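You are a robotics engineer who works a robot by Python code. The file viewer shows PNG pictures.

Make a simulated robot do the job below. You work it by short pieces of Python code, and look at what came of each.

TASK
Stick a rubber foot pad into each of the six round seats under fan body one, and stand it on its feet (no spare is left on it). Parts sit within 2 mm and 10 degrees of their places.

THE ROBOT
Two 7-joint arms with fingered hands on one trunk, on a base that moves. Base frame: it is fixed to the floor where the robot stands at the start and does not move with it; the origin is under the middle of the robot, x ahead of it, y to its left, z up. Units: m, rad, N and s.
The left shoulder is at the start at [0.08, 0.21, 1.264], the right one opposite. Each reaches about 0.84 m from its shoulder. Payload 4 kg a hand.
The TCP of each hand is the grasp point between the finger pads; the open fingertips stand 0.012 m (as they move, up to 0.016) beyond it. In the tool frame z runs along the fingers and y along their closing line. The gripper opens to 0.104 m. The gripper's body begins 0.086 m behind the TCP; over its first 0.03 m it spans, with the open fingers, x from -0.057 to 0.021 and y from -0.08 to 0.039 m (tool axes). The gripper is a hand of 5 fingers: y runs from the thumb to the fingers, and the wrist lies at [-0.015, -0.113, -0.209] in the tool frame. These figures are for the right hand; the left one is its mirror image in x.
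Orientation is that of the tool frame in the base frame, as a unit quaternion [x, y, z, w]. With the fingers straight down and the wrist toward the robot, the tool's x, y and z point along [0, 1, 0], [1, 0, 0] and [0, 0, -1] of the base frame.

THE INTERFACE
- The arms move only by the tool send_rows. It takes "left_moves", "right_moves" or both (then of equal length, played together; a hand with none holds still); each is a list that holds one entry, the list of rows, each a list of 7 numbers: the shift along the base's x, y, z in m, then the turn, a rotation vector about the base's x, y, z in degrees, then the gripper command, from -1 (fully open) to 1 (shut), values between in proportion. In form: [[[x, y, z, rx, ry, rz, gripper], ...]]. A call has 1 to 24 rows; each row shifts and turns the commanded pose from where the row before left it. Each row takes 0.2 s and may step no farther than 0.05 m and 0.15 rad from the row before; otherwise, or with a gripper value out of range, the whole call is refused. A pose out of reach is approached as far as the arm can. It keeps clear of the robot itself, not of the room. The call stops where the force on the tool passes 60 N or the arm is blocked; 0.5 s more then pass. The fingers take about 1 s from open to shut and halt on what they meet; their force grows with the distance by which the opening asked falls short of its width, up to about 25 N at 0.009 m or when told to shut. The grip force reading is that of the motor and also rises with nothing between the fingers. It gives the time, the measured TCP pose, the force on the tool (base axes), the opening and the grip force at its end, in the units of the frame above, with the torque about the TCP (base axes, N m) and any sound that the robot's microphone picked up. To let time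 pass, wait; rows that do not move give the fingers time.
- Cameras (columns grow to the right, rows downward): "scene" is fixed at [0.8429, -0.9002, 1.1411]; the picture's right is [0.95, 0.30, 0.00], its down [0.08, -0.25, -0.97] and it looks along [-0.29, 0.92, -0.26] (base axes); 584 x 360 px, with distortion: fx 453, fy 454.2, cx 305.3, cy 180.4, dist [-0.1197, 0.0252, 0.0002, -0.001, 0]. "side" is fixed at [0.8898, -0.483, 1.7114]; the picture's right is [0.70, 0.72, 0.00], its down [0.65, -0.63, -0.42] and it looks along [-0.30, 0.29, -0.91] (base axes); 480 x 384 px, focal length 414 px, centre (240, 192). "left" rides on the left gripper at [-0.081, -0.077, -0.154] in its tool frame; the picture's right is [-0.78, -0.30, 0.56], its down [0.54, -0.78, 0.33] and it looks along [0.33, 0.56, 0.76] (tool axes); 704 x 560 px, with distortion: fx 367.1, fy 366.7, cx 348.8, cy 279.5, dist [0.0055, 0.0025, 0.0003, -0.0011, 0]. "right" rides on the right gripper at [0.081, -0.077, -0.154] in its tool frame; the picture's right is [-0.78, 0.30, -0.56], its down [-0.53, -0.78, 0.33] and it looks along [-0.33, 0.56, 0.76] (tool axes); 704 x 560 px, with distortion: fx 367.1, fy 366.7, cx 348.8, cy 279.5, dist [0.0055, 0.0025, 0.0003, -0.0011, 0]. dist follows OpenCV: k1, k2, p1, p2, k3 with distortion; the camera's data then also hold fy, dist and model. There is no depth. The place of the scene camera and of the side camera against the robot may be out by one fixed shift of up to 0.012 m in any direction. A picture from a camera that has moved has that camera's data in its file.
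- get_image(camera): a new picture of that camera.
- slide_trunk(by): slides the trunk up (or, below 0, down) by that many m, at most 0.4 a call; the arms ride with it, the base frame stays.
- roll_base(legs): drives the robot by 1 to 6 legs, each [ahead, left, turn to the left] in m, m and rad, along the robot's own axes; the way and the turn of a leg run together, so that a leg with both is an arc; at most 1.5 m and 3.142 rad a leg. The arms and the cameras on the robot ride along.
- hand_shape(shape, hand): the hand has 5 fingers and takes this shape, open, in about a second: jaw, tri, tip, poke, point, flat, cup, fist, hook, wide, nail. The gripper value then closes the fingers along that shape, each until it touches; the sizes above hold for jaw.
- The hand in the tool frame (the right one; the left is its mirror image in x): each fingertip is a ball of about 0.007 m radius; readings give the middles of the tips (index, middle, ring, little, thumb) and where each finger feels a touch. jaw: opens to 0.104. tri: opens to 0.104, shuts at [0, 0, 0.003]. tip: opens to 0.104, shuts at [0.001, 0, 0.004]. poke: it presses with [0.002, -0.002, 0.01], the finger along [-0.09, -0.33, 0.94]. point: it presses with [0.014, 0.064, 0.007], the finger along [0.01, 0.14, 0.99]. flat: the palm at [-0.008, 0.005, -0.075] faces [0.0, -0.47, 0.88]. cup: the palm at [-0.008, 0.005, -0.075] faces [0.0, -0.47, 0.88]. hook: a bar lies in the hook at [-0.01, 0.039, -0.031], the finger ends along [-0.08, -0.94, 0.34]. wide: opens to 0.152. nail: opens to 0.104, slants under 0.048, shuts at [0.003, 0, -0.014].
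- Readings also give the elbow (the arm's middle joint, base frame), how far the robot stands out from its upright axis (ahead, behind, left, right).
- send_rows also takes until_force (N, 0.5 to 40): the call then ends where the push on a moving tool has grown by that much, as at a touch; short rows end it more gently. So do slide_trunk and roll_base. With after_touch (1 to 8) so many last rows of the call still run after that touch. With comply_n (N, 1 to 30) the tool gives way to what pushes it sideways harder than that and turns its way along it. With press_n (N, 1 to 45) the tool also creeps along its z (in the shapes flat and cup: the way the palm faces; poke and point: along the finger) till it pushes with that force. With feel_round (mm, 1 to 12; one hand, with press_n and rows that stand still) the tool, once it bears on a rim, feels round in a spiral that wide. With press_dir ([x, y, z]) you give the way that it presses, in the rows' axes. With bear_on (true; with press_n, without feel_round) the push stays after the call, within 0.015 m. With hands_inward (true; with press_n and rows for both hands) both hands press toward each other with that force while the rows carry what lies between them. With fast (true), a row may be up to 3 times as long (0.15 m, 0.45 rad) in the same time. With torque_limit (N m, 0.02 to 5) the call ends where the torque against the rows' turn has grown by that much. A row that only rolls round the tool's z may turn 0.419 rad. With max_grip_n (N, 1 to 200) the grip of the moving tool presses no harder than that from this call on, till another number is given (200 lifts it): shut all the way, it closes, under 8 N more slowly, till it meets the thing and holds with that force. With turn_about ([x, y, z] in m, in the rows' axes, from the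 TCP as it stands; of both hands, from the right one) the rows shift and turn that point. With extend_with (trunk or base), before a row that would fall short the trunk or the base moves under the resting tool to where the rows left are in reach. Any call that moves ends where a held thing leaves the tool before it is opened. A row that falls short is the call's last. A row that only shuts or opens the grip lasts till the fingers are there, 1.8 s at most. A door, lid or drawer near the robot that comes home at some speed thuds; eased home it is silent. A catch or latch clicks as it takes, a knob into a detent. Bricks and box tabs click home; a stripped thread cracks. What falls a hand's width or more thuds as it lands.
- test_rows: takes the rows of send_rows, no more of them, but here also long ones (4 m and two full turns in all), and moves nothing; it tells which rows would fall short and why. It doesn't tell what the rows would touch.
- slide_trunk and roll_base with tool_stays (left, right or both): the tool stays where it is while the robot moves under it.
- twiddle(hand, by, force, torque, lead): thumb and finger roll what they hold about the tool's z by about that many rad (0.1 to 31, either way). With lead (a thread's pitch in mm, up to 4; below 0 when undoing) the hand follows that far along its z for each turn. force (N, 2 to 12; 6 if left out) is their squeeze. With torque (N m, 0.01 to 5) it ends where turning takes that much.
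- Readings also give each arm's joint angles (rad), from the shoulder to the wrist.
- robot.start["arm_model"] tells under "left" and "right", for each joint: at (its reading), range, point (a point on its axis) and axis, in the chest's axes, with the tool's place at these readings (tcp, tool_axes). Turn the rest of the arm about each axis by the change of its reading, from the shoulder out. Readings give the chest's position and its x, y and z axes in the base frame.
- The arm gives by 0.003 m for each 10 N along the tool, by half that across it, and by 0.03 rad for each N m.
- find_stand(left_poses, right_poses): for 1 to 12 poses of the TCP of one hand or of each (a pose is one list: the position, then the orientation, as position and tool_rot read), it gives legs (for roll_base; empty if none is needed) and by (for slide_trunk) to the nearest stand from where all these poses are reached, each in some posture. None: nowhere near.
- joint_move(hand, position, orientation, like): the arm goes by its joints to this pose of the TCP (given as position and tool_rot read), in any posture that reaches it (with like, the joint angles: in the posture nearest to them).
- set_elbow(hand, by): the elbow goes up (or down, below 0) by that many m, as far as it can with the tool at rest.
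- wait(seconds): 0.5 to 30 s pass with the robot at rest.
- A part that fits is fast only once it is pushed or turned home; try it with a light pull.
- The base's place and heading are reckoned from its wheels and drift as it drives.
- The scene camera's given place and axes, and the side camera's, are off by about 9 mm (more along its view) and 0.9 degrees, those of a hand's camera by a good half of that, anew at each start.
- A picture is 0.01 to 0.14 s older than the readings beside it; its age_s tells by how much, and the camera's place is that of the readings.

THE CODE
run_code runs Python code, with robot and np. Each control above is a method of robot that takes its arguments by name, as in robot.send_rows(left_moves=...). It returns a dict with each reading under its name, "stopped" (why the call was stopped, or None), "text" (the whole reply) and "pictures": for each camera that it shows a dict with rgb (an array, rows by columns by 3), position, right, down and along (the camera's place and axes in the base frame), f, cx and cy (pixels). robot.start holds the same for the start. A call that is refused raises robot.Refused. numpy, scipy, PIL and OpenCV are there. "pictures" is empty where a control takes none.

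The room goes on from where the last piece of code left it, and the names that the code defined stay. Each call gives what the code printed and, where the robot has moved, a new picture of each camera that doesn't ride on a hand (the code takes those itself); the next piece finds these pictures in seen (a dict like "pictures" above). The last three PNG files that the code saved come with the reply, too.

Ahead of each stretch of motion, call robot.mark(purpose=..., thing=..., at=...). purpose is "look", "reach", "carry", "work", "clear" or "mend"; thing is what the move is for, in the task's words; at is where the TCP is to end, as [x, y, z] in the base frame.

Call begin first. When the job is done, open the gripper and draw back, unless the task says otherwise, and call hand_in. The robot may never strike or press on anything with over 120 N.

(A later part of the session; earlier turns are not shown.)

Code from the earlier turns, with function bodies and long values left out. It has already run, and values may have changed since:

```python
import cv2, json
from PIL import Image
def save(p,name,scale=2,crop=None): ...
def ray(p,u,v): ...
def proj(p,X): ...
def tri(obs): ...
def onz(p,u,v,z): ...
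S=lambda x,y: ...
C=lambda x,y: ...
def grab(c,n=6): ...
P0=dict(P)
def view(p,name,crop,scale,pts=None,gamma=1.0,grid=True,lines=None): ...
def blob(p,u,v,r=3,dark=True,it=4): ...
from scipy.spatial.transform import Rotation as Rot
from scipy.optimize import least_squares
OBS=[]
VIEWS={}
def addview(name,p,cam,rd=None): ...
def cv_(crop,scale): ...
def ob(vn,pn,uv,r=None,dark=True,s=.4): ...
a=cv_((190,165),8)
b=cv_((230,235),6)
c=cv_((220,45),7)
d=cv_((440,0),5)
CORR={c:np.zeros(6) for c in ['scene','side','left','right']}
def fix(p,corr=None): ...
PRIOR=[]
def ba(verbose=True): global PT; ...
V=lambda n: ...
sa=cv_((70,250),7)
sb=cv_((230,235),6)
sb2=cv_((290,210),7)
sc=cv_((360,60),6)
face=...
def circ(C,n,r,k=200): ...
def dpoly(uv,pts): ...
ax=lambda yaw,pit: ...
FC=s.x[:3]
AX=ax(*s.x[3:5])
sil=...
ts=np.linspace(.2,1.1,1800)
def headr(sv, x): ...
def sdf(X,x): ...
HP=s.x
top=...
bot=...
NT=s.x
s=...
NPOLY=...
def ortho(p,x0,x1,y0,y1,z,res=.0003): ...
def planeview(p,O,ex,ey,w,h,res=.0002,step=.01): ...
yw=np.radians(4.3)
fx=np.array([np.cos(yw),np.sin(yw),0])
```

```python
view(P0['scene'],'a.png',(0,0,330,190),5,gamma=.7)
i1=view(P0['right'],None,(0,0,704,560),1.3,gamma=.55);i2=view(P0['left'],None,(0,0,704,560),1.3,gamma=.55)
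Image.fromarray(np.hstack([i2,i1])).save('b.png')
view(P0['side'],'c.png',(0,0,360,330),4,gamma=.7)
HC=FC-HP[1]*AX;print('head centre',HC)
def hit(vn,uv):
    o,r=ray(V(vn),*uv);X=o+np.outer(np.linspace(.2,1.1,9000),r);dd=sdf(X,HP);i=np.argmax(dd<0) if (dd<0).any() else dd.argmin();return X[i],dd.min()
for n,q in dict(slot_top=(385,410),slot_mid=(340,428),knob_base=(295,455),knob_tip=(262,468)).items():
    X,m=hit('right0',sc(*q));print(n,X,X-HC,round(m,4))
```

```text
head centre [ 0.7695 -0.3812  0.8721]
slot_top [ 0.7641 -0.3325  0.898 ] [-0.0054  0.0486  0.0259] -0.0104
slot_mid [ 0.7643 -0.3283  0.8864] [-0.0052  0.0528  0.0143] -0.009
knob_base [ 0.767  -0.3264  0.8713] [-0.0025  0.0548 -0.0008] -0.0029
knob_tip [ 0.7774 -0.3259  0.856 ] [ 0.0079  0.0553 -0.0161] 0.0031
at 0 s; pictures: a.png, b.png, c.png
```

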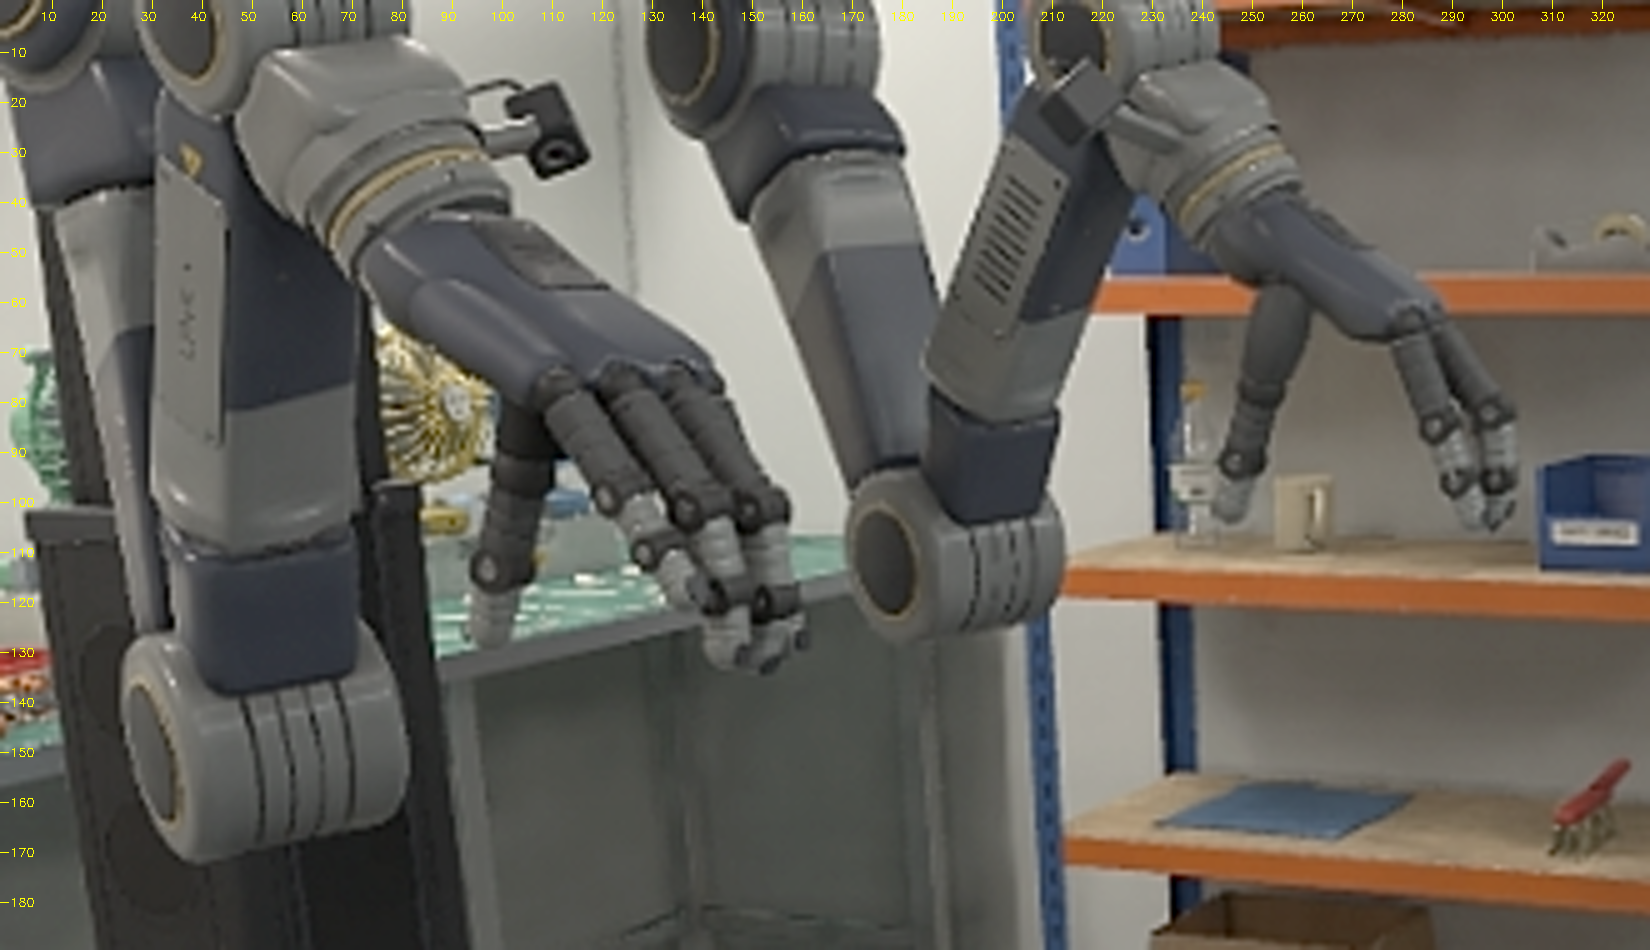

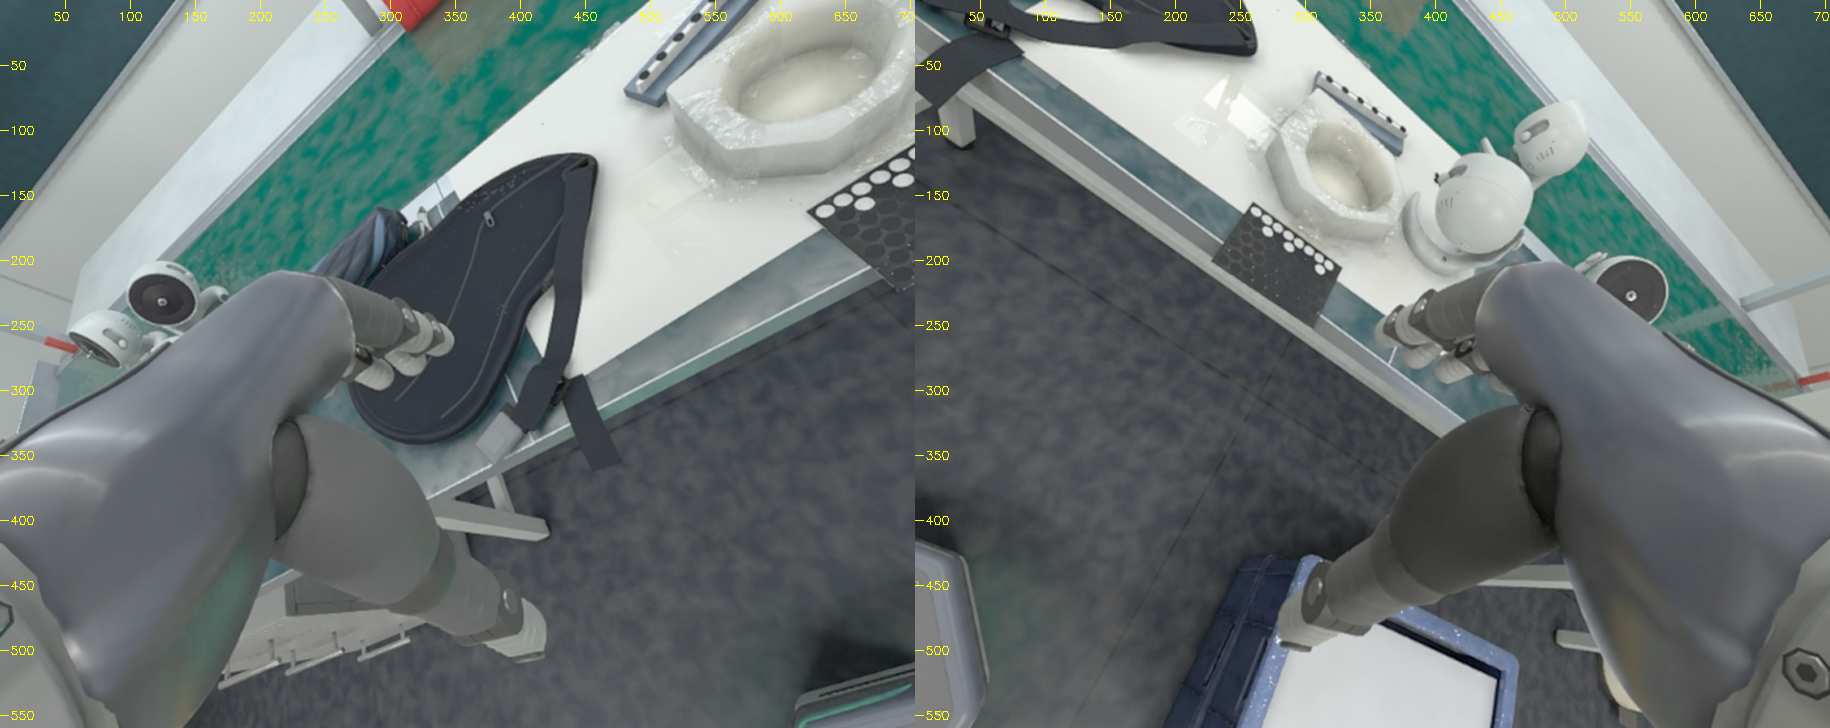

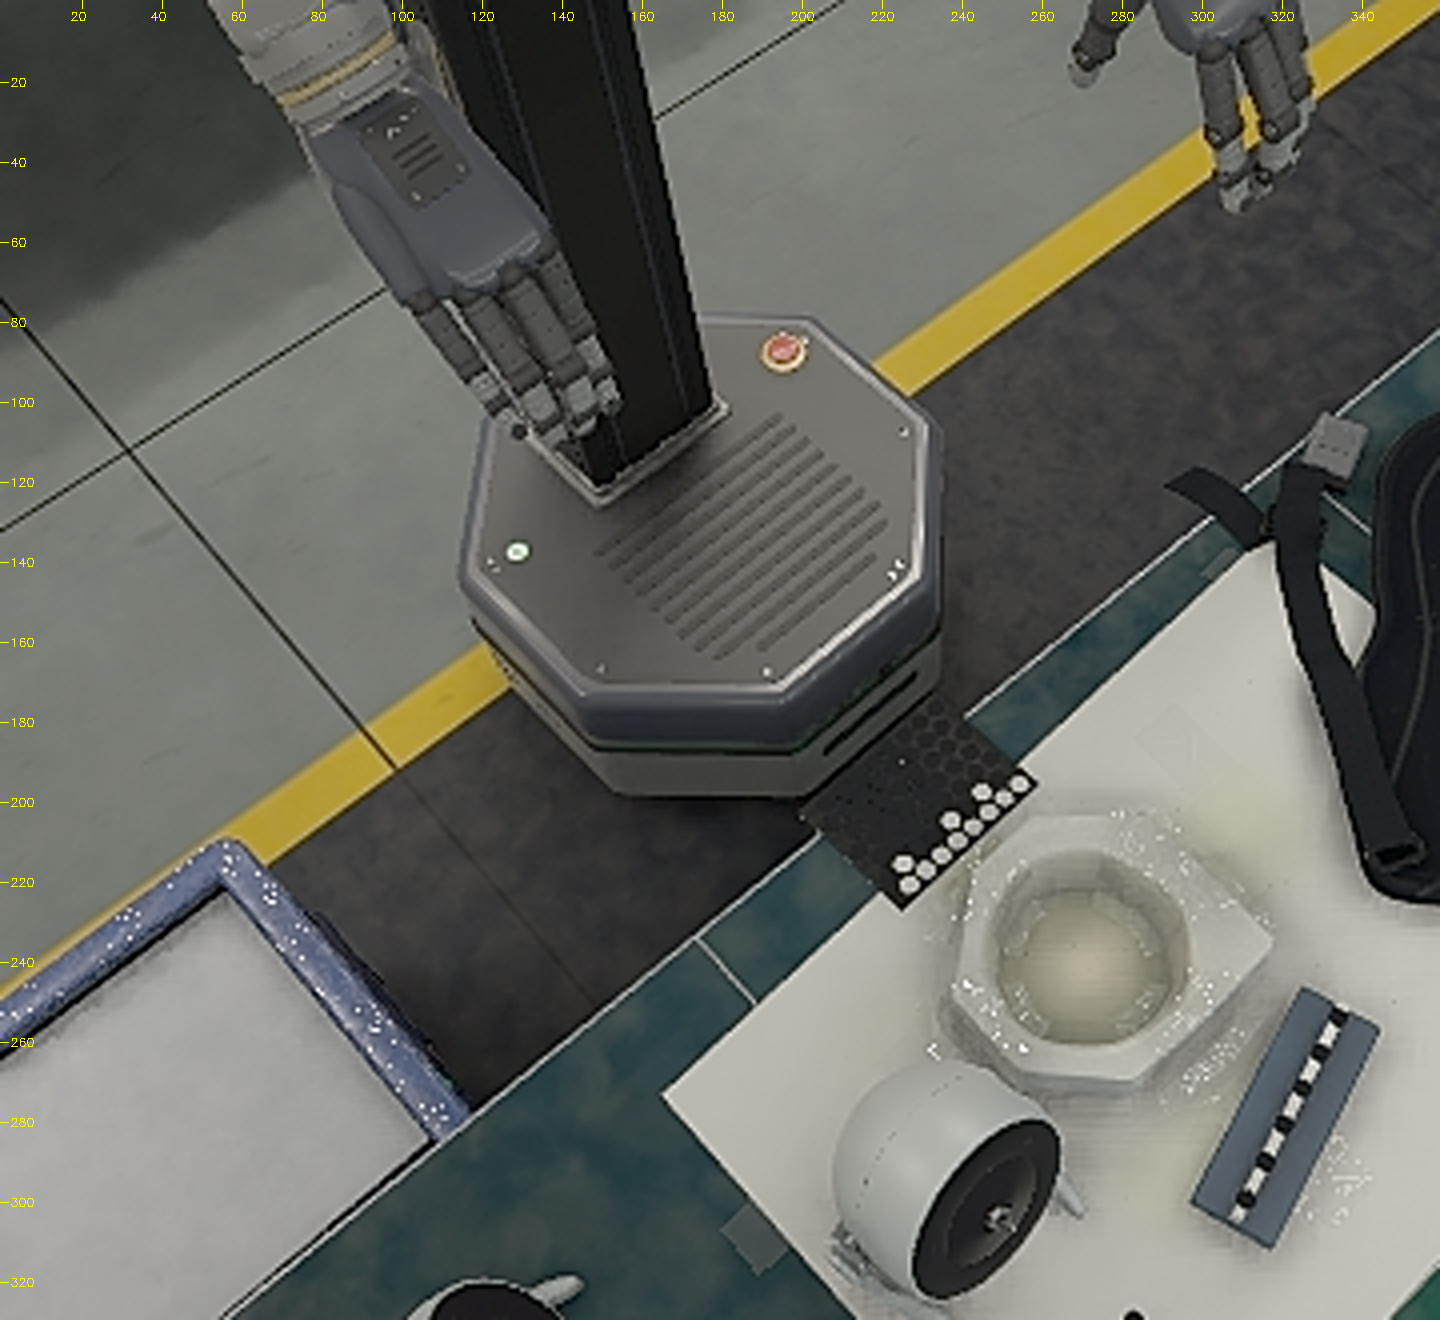

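```python
o1,r1=ray(V('side0'),60,211);_,r2=ray(V('side0'),117.5,277.5);nn=np.cross(r1,r2)
o,r=ray(V('right0'),(1303-915)/1.3,557/1.3);X=o+r*((o1-o)@nn)/(r@nn);print('crate far-left top corner',X)
print('near-left',onz(V('side0'),55.5,209.5,X[2]))
print('crate foot',onz(V('right0'),(1240-915)/1.3,558/1.3,0),onz(V('right0'),(1165-915)/1.3,725/1.3,0), onz(V('side0'),79,228,0))
print('bench leg',onz(V('right0'),(965-915)/1.3,146/1.3,0),onz(V('left0'),545/1.3,537/1.3,0))
print('base',[onz(V('side0'),x/4,y/4,0.03) for x,y in [(620,796),(805,798),(942,670)]])
AM=robot.start['arm_model']
def fk(h,q):
    m=AM[h];R=np.eye(3);t=np.zeros(3);pts=[];axs=[]
    for i in range(7):
        p=R@np.array(m['point'][i])+t;a_=R@np.array(m['axis'][i]);a_/=np.linalg.norm(a_);pts.append(p);axs.append(a_)
        Ri=Rot.from_rotvec(a_*(q[i]-m['at'][i])).as_matrix();R=Ri@R;t=Ri@(t-p)+p
    return R@np.array(m['tcp'])+t,R@np.array(m['tool_axes']).T,np.array(pts),np.array(axs)
def ik(h,pos,Rm,q0,chest,yaw=0,w=.002):
    Rc=Rot.from_euler('z',yaw).as_matrix();pl=Rc.T@(np.array(pos)-chest);Rl=Rc.T@Rm
    rg=np.array(AM[h]['range']);q0=np.clip(q0,rg[:,0]+.031,rg[:,1]-.031)
    def f(q):
        p,R,_,_=fk(h,q);return np.r_[p-pl,.2*Rot.from_matrix(R@Rl.T).as_rotvec(),w*(q-q0)]
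    s=least_squares(f,q0,bounds=(rg[:,0]+.03,rg[:,1]-.03));p,R,pts,_=fk(h,s.x)
    return s.x,np.linalg.norm(s.fun[:6]),pts@Rc.T+chest
def Rz(d):return Rot.from_euler('z',d,degrees=True).as_matrix()
def Rv(v,d):v=np.array(v,float);return Rot.from_rotvec(v/np.linalg.norm(v)*np.radians(d)).as_matrix()
DOWN=np.array([[0,1,0],[1,0,0],[0,0,-1.]]).T
SHAKE=np.array([[0,0,1],[0,-1,0],[1,0,0.]]).T
FYAW=4.3
RG=Rz(FYAW)@Rv([0,1,0],8)@Rv([1,0,0],-8)@SHAKE
print('RG',RG)
PG=np.array([.771,-.389,.859])
def flipR(ang,yaw): return Rz(yaw)@Rv([1,0,0],ang)@Rz(-FYAW)@RG
for bx,by,dz in [(.2,-.22,-.05),(.24,-.25,-.05),(.24,-.25,0),(.2,-.25,-.1)]:
    ch=np.array([bx,by,1.2636+dz]);print('stand',bx,by,dz)
    q=np.array(AM['right']['at']);p0=np.array([.337+bx,-.2625+by,1.02+dz])
    from scipy.spatial.transform import Slerp
    sl=Slerp([0,1],Rot.from_matrix([DOWN,RG]))
    for t in np.linspace(0,1,8): q,e,pts=ik('right',p0+(PG-p0)*t,sl(t).as_matrix(),q,ch)
    print(' grasp',q,round(e,4),'elbow',pts[3],'wrist',pts[5])
    for t in np.linspace(0,1,10): q,e,pts=ik('right',PG+(np.array([.66,-.40,.86])-PG)*t+[0,0,.1*np.sin(np.pi*t)],flipR(-180*t,FYAW-20*t),q,ch)
    print(' flip',q,round(e,4),'elbow',pts[3],'wrist',pts[5])
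    q=np.array(AM['left']['at'])
    for pos in [[.7,-.18,.95],PT['p0'],PT['p5'],[.72,-.36,.935],[.62,-.44,.935]]:
        q,e,pts=ik('left',pos,Rz(15.5)@DOWN,q,ch);print(' left',q,round(e,4),'elbow',pts[3])
```

```text
crate far-left top corner [ 0.4233 -0.5588  0.362 ]
near-left [ 0.0448 -0.5702  0.362 ]
crate foot [ 0.4342 -0.5739  0.    ] [ 0.1088 -0.573   0.    ] [-0.0392 -0.5686  0.    ]
bench leg [0.9728 0.4174 0.    ] [0.6647 0.447  0.    ]
base [array([ 0.0983, -0.2477,  0.03  ]), array([ 0.2423, -0.1028,  0.03  ]), array([0.2323, 0.116 , 0.03  ])]
RG [[ 0.127   0.0936  0.9875]
 [ 0.1491 -0.986   0.0742]
 [ 0.9806  0.1378 -0.1392]]
stand 0.2 -0.22 -0.05
 grasp [ 1.7267 -0.7106 -1.1908  1.2183 -0.0769  0.592   0.7853] 0.0 elbow [ 0.291  -0.2279  0.9913] wrist [ 0.5519 -0.2949  0.8578]
 flip [ 1.1245 -0.5293 -0.467   1.626  -1.5285  1.0447 -0.6962] 0.0 elbow [ 0.198  -0.2829  0.9638] wrist [ 0.4266 -0.449   0.8612]
 left [-0.4437  0.5706 -0.1308  1.7039 -0.4047 -1.795   0.6522] 0.0 elbow [ 0.4106 -0.0695  0.9509]
 left [-0.3047  0.742  -0.0843  0.8964 -0.3521 -1.1293  0.7208] 0.0 elbow [ 0.458  -0.0643  0.9795]
 left [-0.4979  1.1373 -0.1426  0.1983 -0.4316 -0.933   1.0462] 0.0001 elbow [ 0.5112 -0.1329  1.0703]
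 left [-0.7514  0.905  -0.1732  1.06   -0.4463 -1.6608  1.0398] 0.0 elbow [ 0.4439 -0.1597  1.0134]
 left [-0.996   0.938  -0.2094  1.0047 -0.4771 -1.7867  1.2622] 0.0 elbow [ 0.4068 -0.2005  1.0209]
stand 0.24 -0.25 -0.05
 grasp [ 1.5153 -0.7342 -1.0901  1.2823  0.038   0.6639  0.7092] 0.0 elbow [ 0.2889 -0.253   0.9973] wrist [ 0.5519 -0.2949  0.8578]
 flip [ 0.9381 -0.6564 -0.3462  1.686  -1.4256  1.016  -0.8136] 0.0 elbow [ 0.1956 -0.3039  0.9875] wrist [ 0.4266 -0.449   0.8612]
 left [-0.4182  0.4477 -0.1318  1.902  -0.4163 -1.8548  0.601 ] 0.0 elbow [ 0.4216 -0.0826  0.935 ]
 left [-0.2702  0.5721 -0.0669  1.162  -0.3373 -1.2039  0.6425] 0.0 elbow [ 0.4588 -0.077   0.951 ]
 left [-0.4588  0.8443 -0.1084  0.7265 -0.4147 -1.1377  0.9128] 0.0 elbow [ 0.5082 -0.131   1.    ]
 left [-0.7526  0.7592 -0.1758  1.3223 -0.4754 -1.7729  0.998 ] 0.0 elbow [ 0.4608 -0.1683  0.9829]
 left [-1.0134  0.8029 -0.2233  1.2528 -0.5102 -1.9107  1.2409] 0.0 elbow [ 0.4289 -0.2088  0.9917]
stand 0.24 -0.25 0
 grasp [ 1.5626 -0.5912 -1.1996  1.0635  0.1818  0.7981  0.7003] 0.0 elbow [ 0.2981 -0.2865  1.0188] wrist [ 0.5519 -0.2949  0.8578]
 flip [ 0.9423 -0.572  -0.3407  1.4745 -1.3235  1.0502 -0.9615] 0.0 elbow [ 0.2079 -0.3193  1.0216] wrist [ 0.4266 -0.449   0.8612]
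 left [-0.4124  0.3208 -0.1361  1.8535 -0.4166 -1.6928  0.6679] 0.0 elbow [ 0.3887 -0.0674  0.973 ]
 left [-0.2651  0.5453 -0.08    1.0334 -0.361  -1.0604  0.709 ] 0.0 elbow [ 0.4523 -0.0742  0.9972]
 left [-0.4629  0.8485 -0.123   0.5528 -0.448  -0.9891  1.0064] 0.0 elbow [ 0.5088 -0.1319  1.051 ]
 left [-0.7488  0.6778 -0.1844  1.2695 -0.4755 -1.6583  1.0676] 0.0 elbow [ 0.4472 -0.1544  1.0181]
 left [-1.0107  0.7246 -0.2321  1.1994 -0.5013 -1.8026  1.3173] 0.0 elbow [ 0.42   -0.1932  1.0265]
stand 0.2 -0.25 -0.1
 grasp [ 1.7337 -0.9613 -1.0707  1.3535 -0.4243  0.5743  0.8961] 0.0 elbow [ 0.3015 -0.2086  0.9999] wrist [ 0.5519 -0.2949  0.8578]
 flip [ 1.1725 -0.6708 -0.5577  1.8168 -1.6775  1.0109 -0.6008] 0.0 elbow [ 0.1909 -0.2796  0.9392] wrist [ 0.4266 -0.449   0.8612]
 left [-0.3881  0.6682 -0.1039  1.7806 -0.3865 -1.9272  0.5227] 0.0 elbow [ 0.4365 -0.102   0.9163]
 left [-0.2587  0.7479 -0.0494  1.056  -0.3154 -1.2594  0.5875] 0.0 elbow [ 0.4614 -0.0869  0.9306]
 left [-0.4377  1.03   -0.0944  0.5643 -0.3918 -1.1393  0.8587] 0.0 elbow [ 0.5024 -0.1424  0.9927]
 left [-0.7118  0.9287 -0.15    1.2083 -0.4538 -1.7858  0.914 ] 0.0 elbow [ 0.4529 -0.1863  0.9687]
 left [-0.958   0.9457 -0.1985  1.1832 -0.5005 -1.9249  1.1337] 0.0 elbow [ 0.4146 -0.2268  0.9727]
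at 0 s; pictures: none, as the robot has not moved
```

```python
robot.mark(purpose="reach",thing="fan body one",at=[0.771,-0.389,0.859])
r=robot.roll_base(legs=[[0.25,-0.235,0]]);print(r['stopped'])
r=robot.hand_shape(shape='wide',hand='right')
r=robot.hand_shape(shape='nail',hand='left');print(r['text']);LAST=r
def snap(name,cam,n=3):
    addview(name,grab(cam,n),cam);VIEWS[name]['rd']=LAST;return VIEWS[name]
snap('left1','left');snap('right1','right');snap('scene1','scene');snap('side1','side')
view(VIEWS['left1'],'a.png',(0,0,704,560),2);view(VIEWS['right1'],'b.png',(0,0,704,560),2)
```

```text
None
clock: 4.5
left_position: [0.7284, -0.1763, 1.0337]
left_tool_rot: [0.711, 0.703, 0.001, -0.001]
left_wrist_force: [0.5, 0.2, 0.1]
left_ft_torque: [0.03, 0.01, -0.04]
left_opening: 0.1016
left_grip_force: 0.2
left_shape: nail
left_fingertips: [[-0.0004, 0.0566, 0.0031], [0.0094, -0.0028, -0.0429], [0.0254, -0.0074, -0.0494], [0.0356, -0.0091, -0.0562], [-0.0003, -0.0592, 0.0027]]
left_joint angles: [-0.353, 0.545, -0.099, 1.925, -0.227, -1.869, 0.321]
left_elbow: [0.4618, -0.0714, 0.9999]
right_position: [0.584, -0.5038, 1.0211]
right_tool_rot: [0.712, 0.703, -0.001, -0.001]
right_wrist_force: [-0.1, 0.3, -0.9]
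right_ft_torque: [0.01, 0.0, 0.0]
right_opening: 0.1514
right_grip_force: 0.1
right_shape: wide
right_fingertips: [[0.0059, 0.0818, -0.0138], [-0.0111, 0.0827, -0.0133], [-0.0276, 0.0843, -0.0164], [-0.0458, 0.0779, -0.0385], [0.0, -0.0831, -0.0148]]
right_joint angles: [0.115, 0.134, 0.351, 2.468, 0.257, -1.995, -0.297]
right_elbow: [0.3492, -0.4429, 0.9659]
trunk travel left (down, up): [-0.639, 0.201]
robot x, y, heading: [0.2521, -0.2347, -0.012]
stands out: [0.542, 0.27, 0.292, 0.327]
chest position: [0.2528, -0.2359, 1.2641]
chest axes: [[0.9999, -0.0101, -0.0018], [0.0101, 0.9999, 0.0005], [0.0018, -0.0005, 1.0]]
at 4 s; pictures: scene, side, a.png, b.png
```

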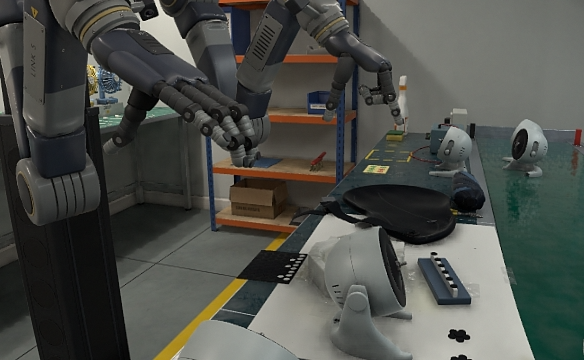

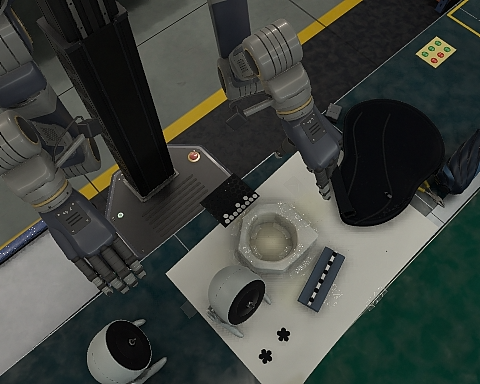

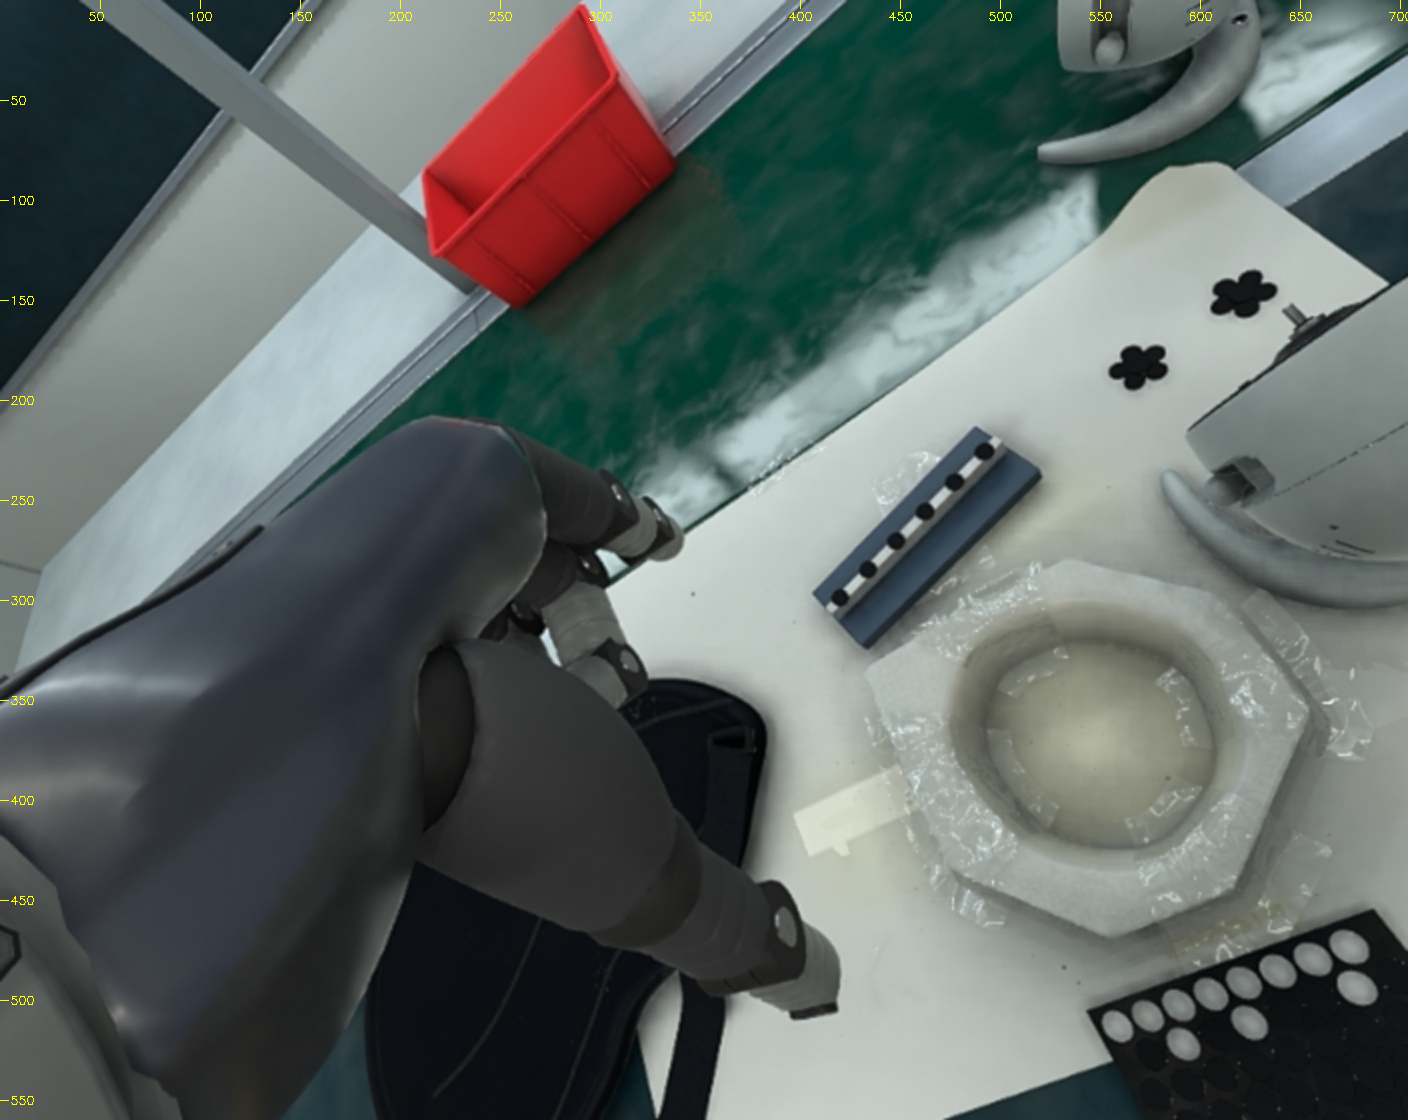

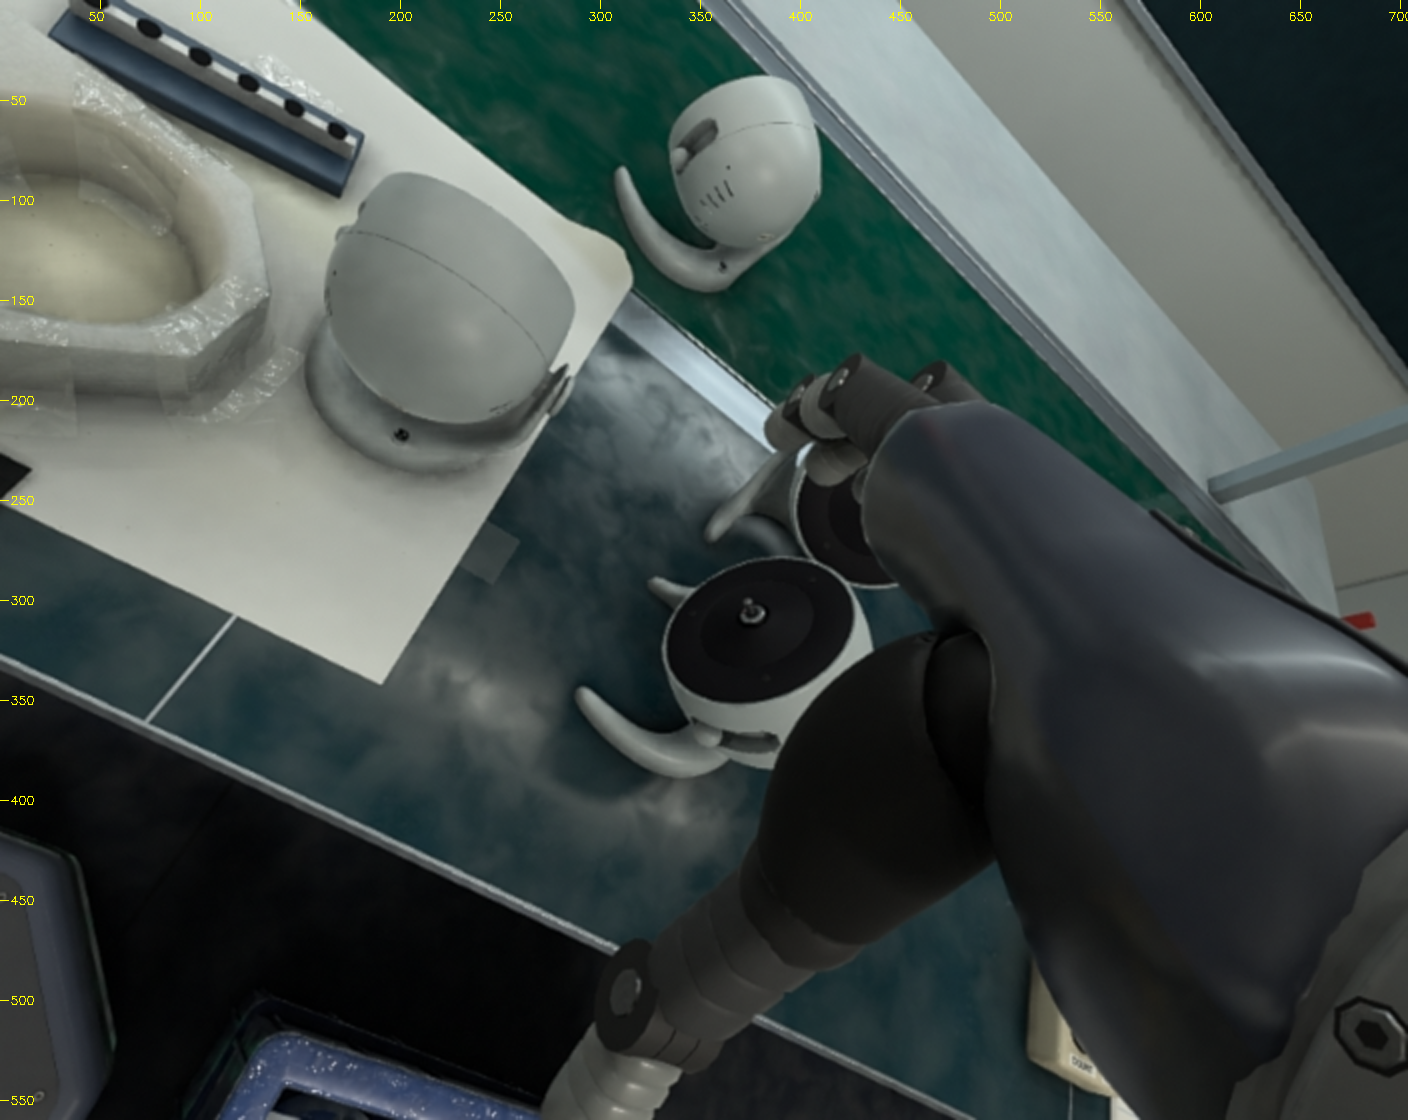

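```python
DRIFT=np.zeros(3)
def fix(p,corr=None,drift=None):
    corr=CORR[p['cam']] if corr is None else corr
    drift=DRIFT if drift is None else drift
    Rm=np.array([p['right'],p['down'],p['along']]).T
    U,_,Vt=np.linalg.svd(Rm);Rm=U@Vt
    q=dict(p);pos=np.array(p['position'])+Rm@corr[:3]
    R2=Rm@Rot.from_rotvec(corr[3:]).as_matrix()
    if p.get('pre'):
        Rd=Rz(np.degrees(drift[2]));c0=np.array([.25,-.235,0]);pos=Rd@(pos-c0)+c0+[drift[0],drift[1],0];R2=Rd@R2
    q['position']=pos;q['right'],q['down'],q['along']=R2.T
    return q
VIEWS['left0']['pre']=True;VIEWS['right0']['pre']=True
def ba(verbose=True):
    global PT,DRIFT
    names=sorted({o[1] for o in OBS});names=[n for n in names if sum(o[1]==n for o in OBS)>=2]
    obs=[o for o in OBS if o[1] in names]
    cams=list(CORR)
    X0=[tri([(fix(VIEWS[o[0]]),o[2],o[3]) for o in obs if o[1]==n])[0] for n in names]
    x0=np.r_[np.concatenate([CORR[c] for c in cams]),np.zeros(3),DRIFT,np.ravel(X0)]
    byv={v:[o for o in obs if o[0]==v] for v in sorted({o[0] for o in obs})}
    idx={n:i for i,n in enumerate(names)}
    def res(x,split=False):
        cr={c:x[6*i:6*i+6] for i,c in enumerate(cams)};sh=x[24:27];dr=x[27:30];X=x[30:].reshape(-1,3);out=[];sp={}
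        for v,os_ in byv.items():
            q=fix(VIEWS[v],cr[VIEWS[v]['cam']],dr)
            e=proj(q,X[[idx[o[1]] for o in os_]])-np.array([o[2:4] for o in os_])
            sp[v]=(os_,e);out.append((e/np.array([o[4] for o in os_])[:,None]).ravel())
        if split:return sp
        for c in cams:
            if c in('scene','side'):
                p=P0[c];Rm=np.array([p['right'],p['down'],p['along']])
                out+= [(cr[c][:3]-Rm@sh)/np.array([.004,.004,.007]),cr[c][3:]/.009]
            else: out+=[cr[c][:3]/np.array([.0025,.0025,.004]),cr[c][3:]/.005]
        out+=[sh/.005,dr/np.array([.004,.004,.005])]
        D={n:X[i] for n,i in idx.items()}
        for f in PRIOR: out.append(np.ravel(f(D)))
        for f in CPRIOR: out.append(np.ravel(f(cr)))
        return np.concatenate(out)
    s=least_squares(res,x0,x_scale=.001,loss='soft_l1',f_scale=2.5)
    for i,c in enumerate(cams):CORR[c]=s.x[6*i:6*i+6]
    DRIFT=s.x[27:30]
    PT={n:s.x[30:].reshape(-1,3)[i] for n,i in idx.items()}
    cov=np.linalg.inv(s.jac.T@s.jac);global SD;SD={n:np.sqrt(np.diag(cov))[30+3*i:33+3*i] for n,i in idx.items()}
    if verbose:
        for c in cams:print(c,CORR[c][:3]*1000,np.degrees(CORR[c][3:]))
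        print('drift',DRIFT)
        for v,(os_,e) in res(s.x,True).items():
            print(v,'rms',np.sqrt((e**2).mean()).round(2),[(o[1],ee.round(1)) for o,ee in zip(os_,e) if np.hypot(*ee)>1.0])
    return PT
CPRIOR=[]
h=cv_((0,0),2)
for i,q in enumerate([(1117,1026),(1147,1015),(1178,1005),(1210,994),(1243,983),(1277,971),(1313,959),(1349,947),(1183,1044),(1249,1022),(1357,987)]): ob('left1','d%d'%i,h(*q),8.5,False)
for i,q in enumerate([(840,597),(868,569),(896,541),(925,511),(955,482),(985,451)]): ob('left1','p%d'%i,h(*q),4.6)
ob('left1','s0',h(1087,1011));ob('left1','s1',h(1373,909));ob('left1','b1',h(812,594),s=.6);ob('left1','b3',h(976,426),s=.6);ob('left1','b2',h(1041,475),s=.8);ob('left1','f0',h(1139,366),s=.8);ob('left1','shaft',h(1288,309),s=.8)
for i,q in {1:(149,29),2:(200,56),3:(248,82),4:(293,108),5:(337,131)}.items(): ob('right1','p%d'%i,h(*q),5.5)
ob('right1','s1',h(33,469));ob('right1','hole',h(402,435),s=.5);ob('right1','b3',h(364,134),s=.7)
ob('right1','m0',h(382,684));ob('side0','m0',cv_((70,250),7)(667,165),s=.5)
ob('right1','shaft2',h(748,602),s=.6);ob('side0','shaft2',cv_((70,250),7)(455,625),s=.6)
ba()
for n in ['d0','p0','p5','hole','shaft','m0','f0','b0']:print(n,PT[n],SD[n])
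view(VIEWS['left1'],'a.png',(560,120,704,320),7);view(VIEWS['right1'],'b.png',(140,70,310,250),7);view(VIEWS['left1'],'c.png',(400,205,530,330),10)
```

```text
scene [-4.3551 10.4143  1.1271] [-0.304   1.1493  0.6224]
side [-3.9742  8.1404  5.7216] [-0.4958 -0.1396 -0.0246]
left [-3.1007 -0.4668  0.7237] [-0.0303 -0.3318 -0.4533]
right [ 0.4942  1.4729 -0.9575] [-0.4373 -0.0928 -0.1541]
drift [ 0.0004 -0.0044 -0.001 ]
left0 rms 0.19 []
left1 rms 0.32 [('b2', array([-0.4, -1.8]))]
right0 rms 0.2 []
right1 rms 0.12 []
scene0 rms 0.2 []
side0 rms 0.22 []
d0 [ 0.6202 -0.18    0.7833] [0.0023 0.0025 0.0037]
p0 [ 0.8519 -0.1612  0.8063] [0.003  0.0027 0.0037]
p5 [ 0.8824 -0.2727  0.8063] [0.0031 0.0023 0.0037]
hole [ 0.7329 -0.3988  0.8023] [0.0025 0.0021 0.0037]
shaft [ 0.8147 -0.3834  0.8865] [0.0027 0.0022 0.0033]
m0 [ 0.6148 -0.4588  0.7834] [0.0023 0.0022 0.0045]
f0 [ 0.8895 -0.3636  0.7823] [0.0031 0.0023 0.0039]
b0 [ 0.8253 -0.1568  0.792 ] [0.0029 0.0027 0.0038]
at 4 s; pictures: a.png, b.png, c.png
```

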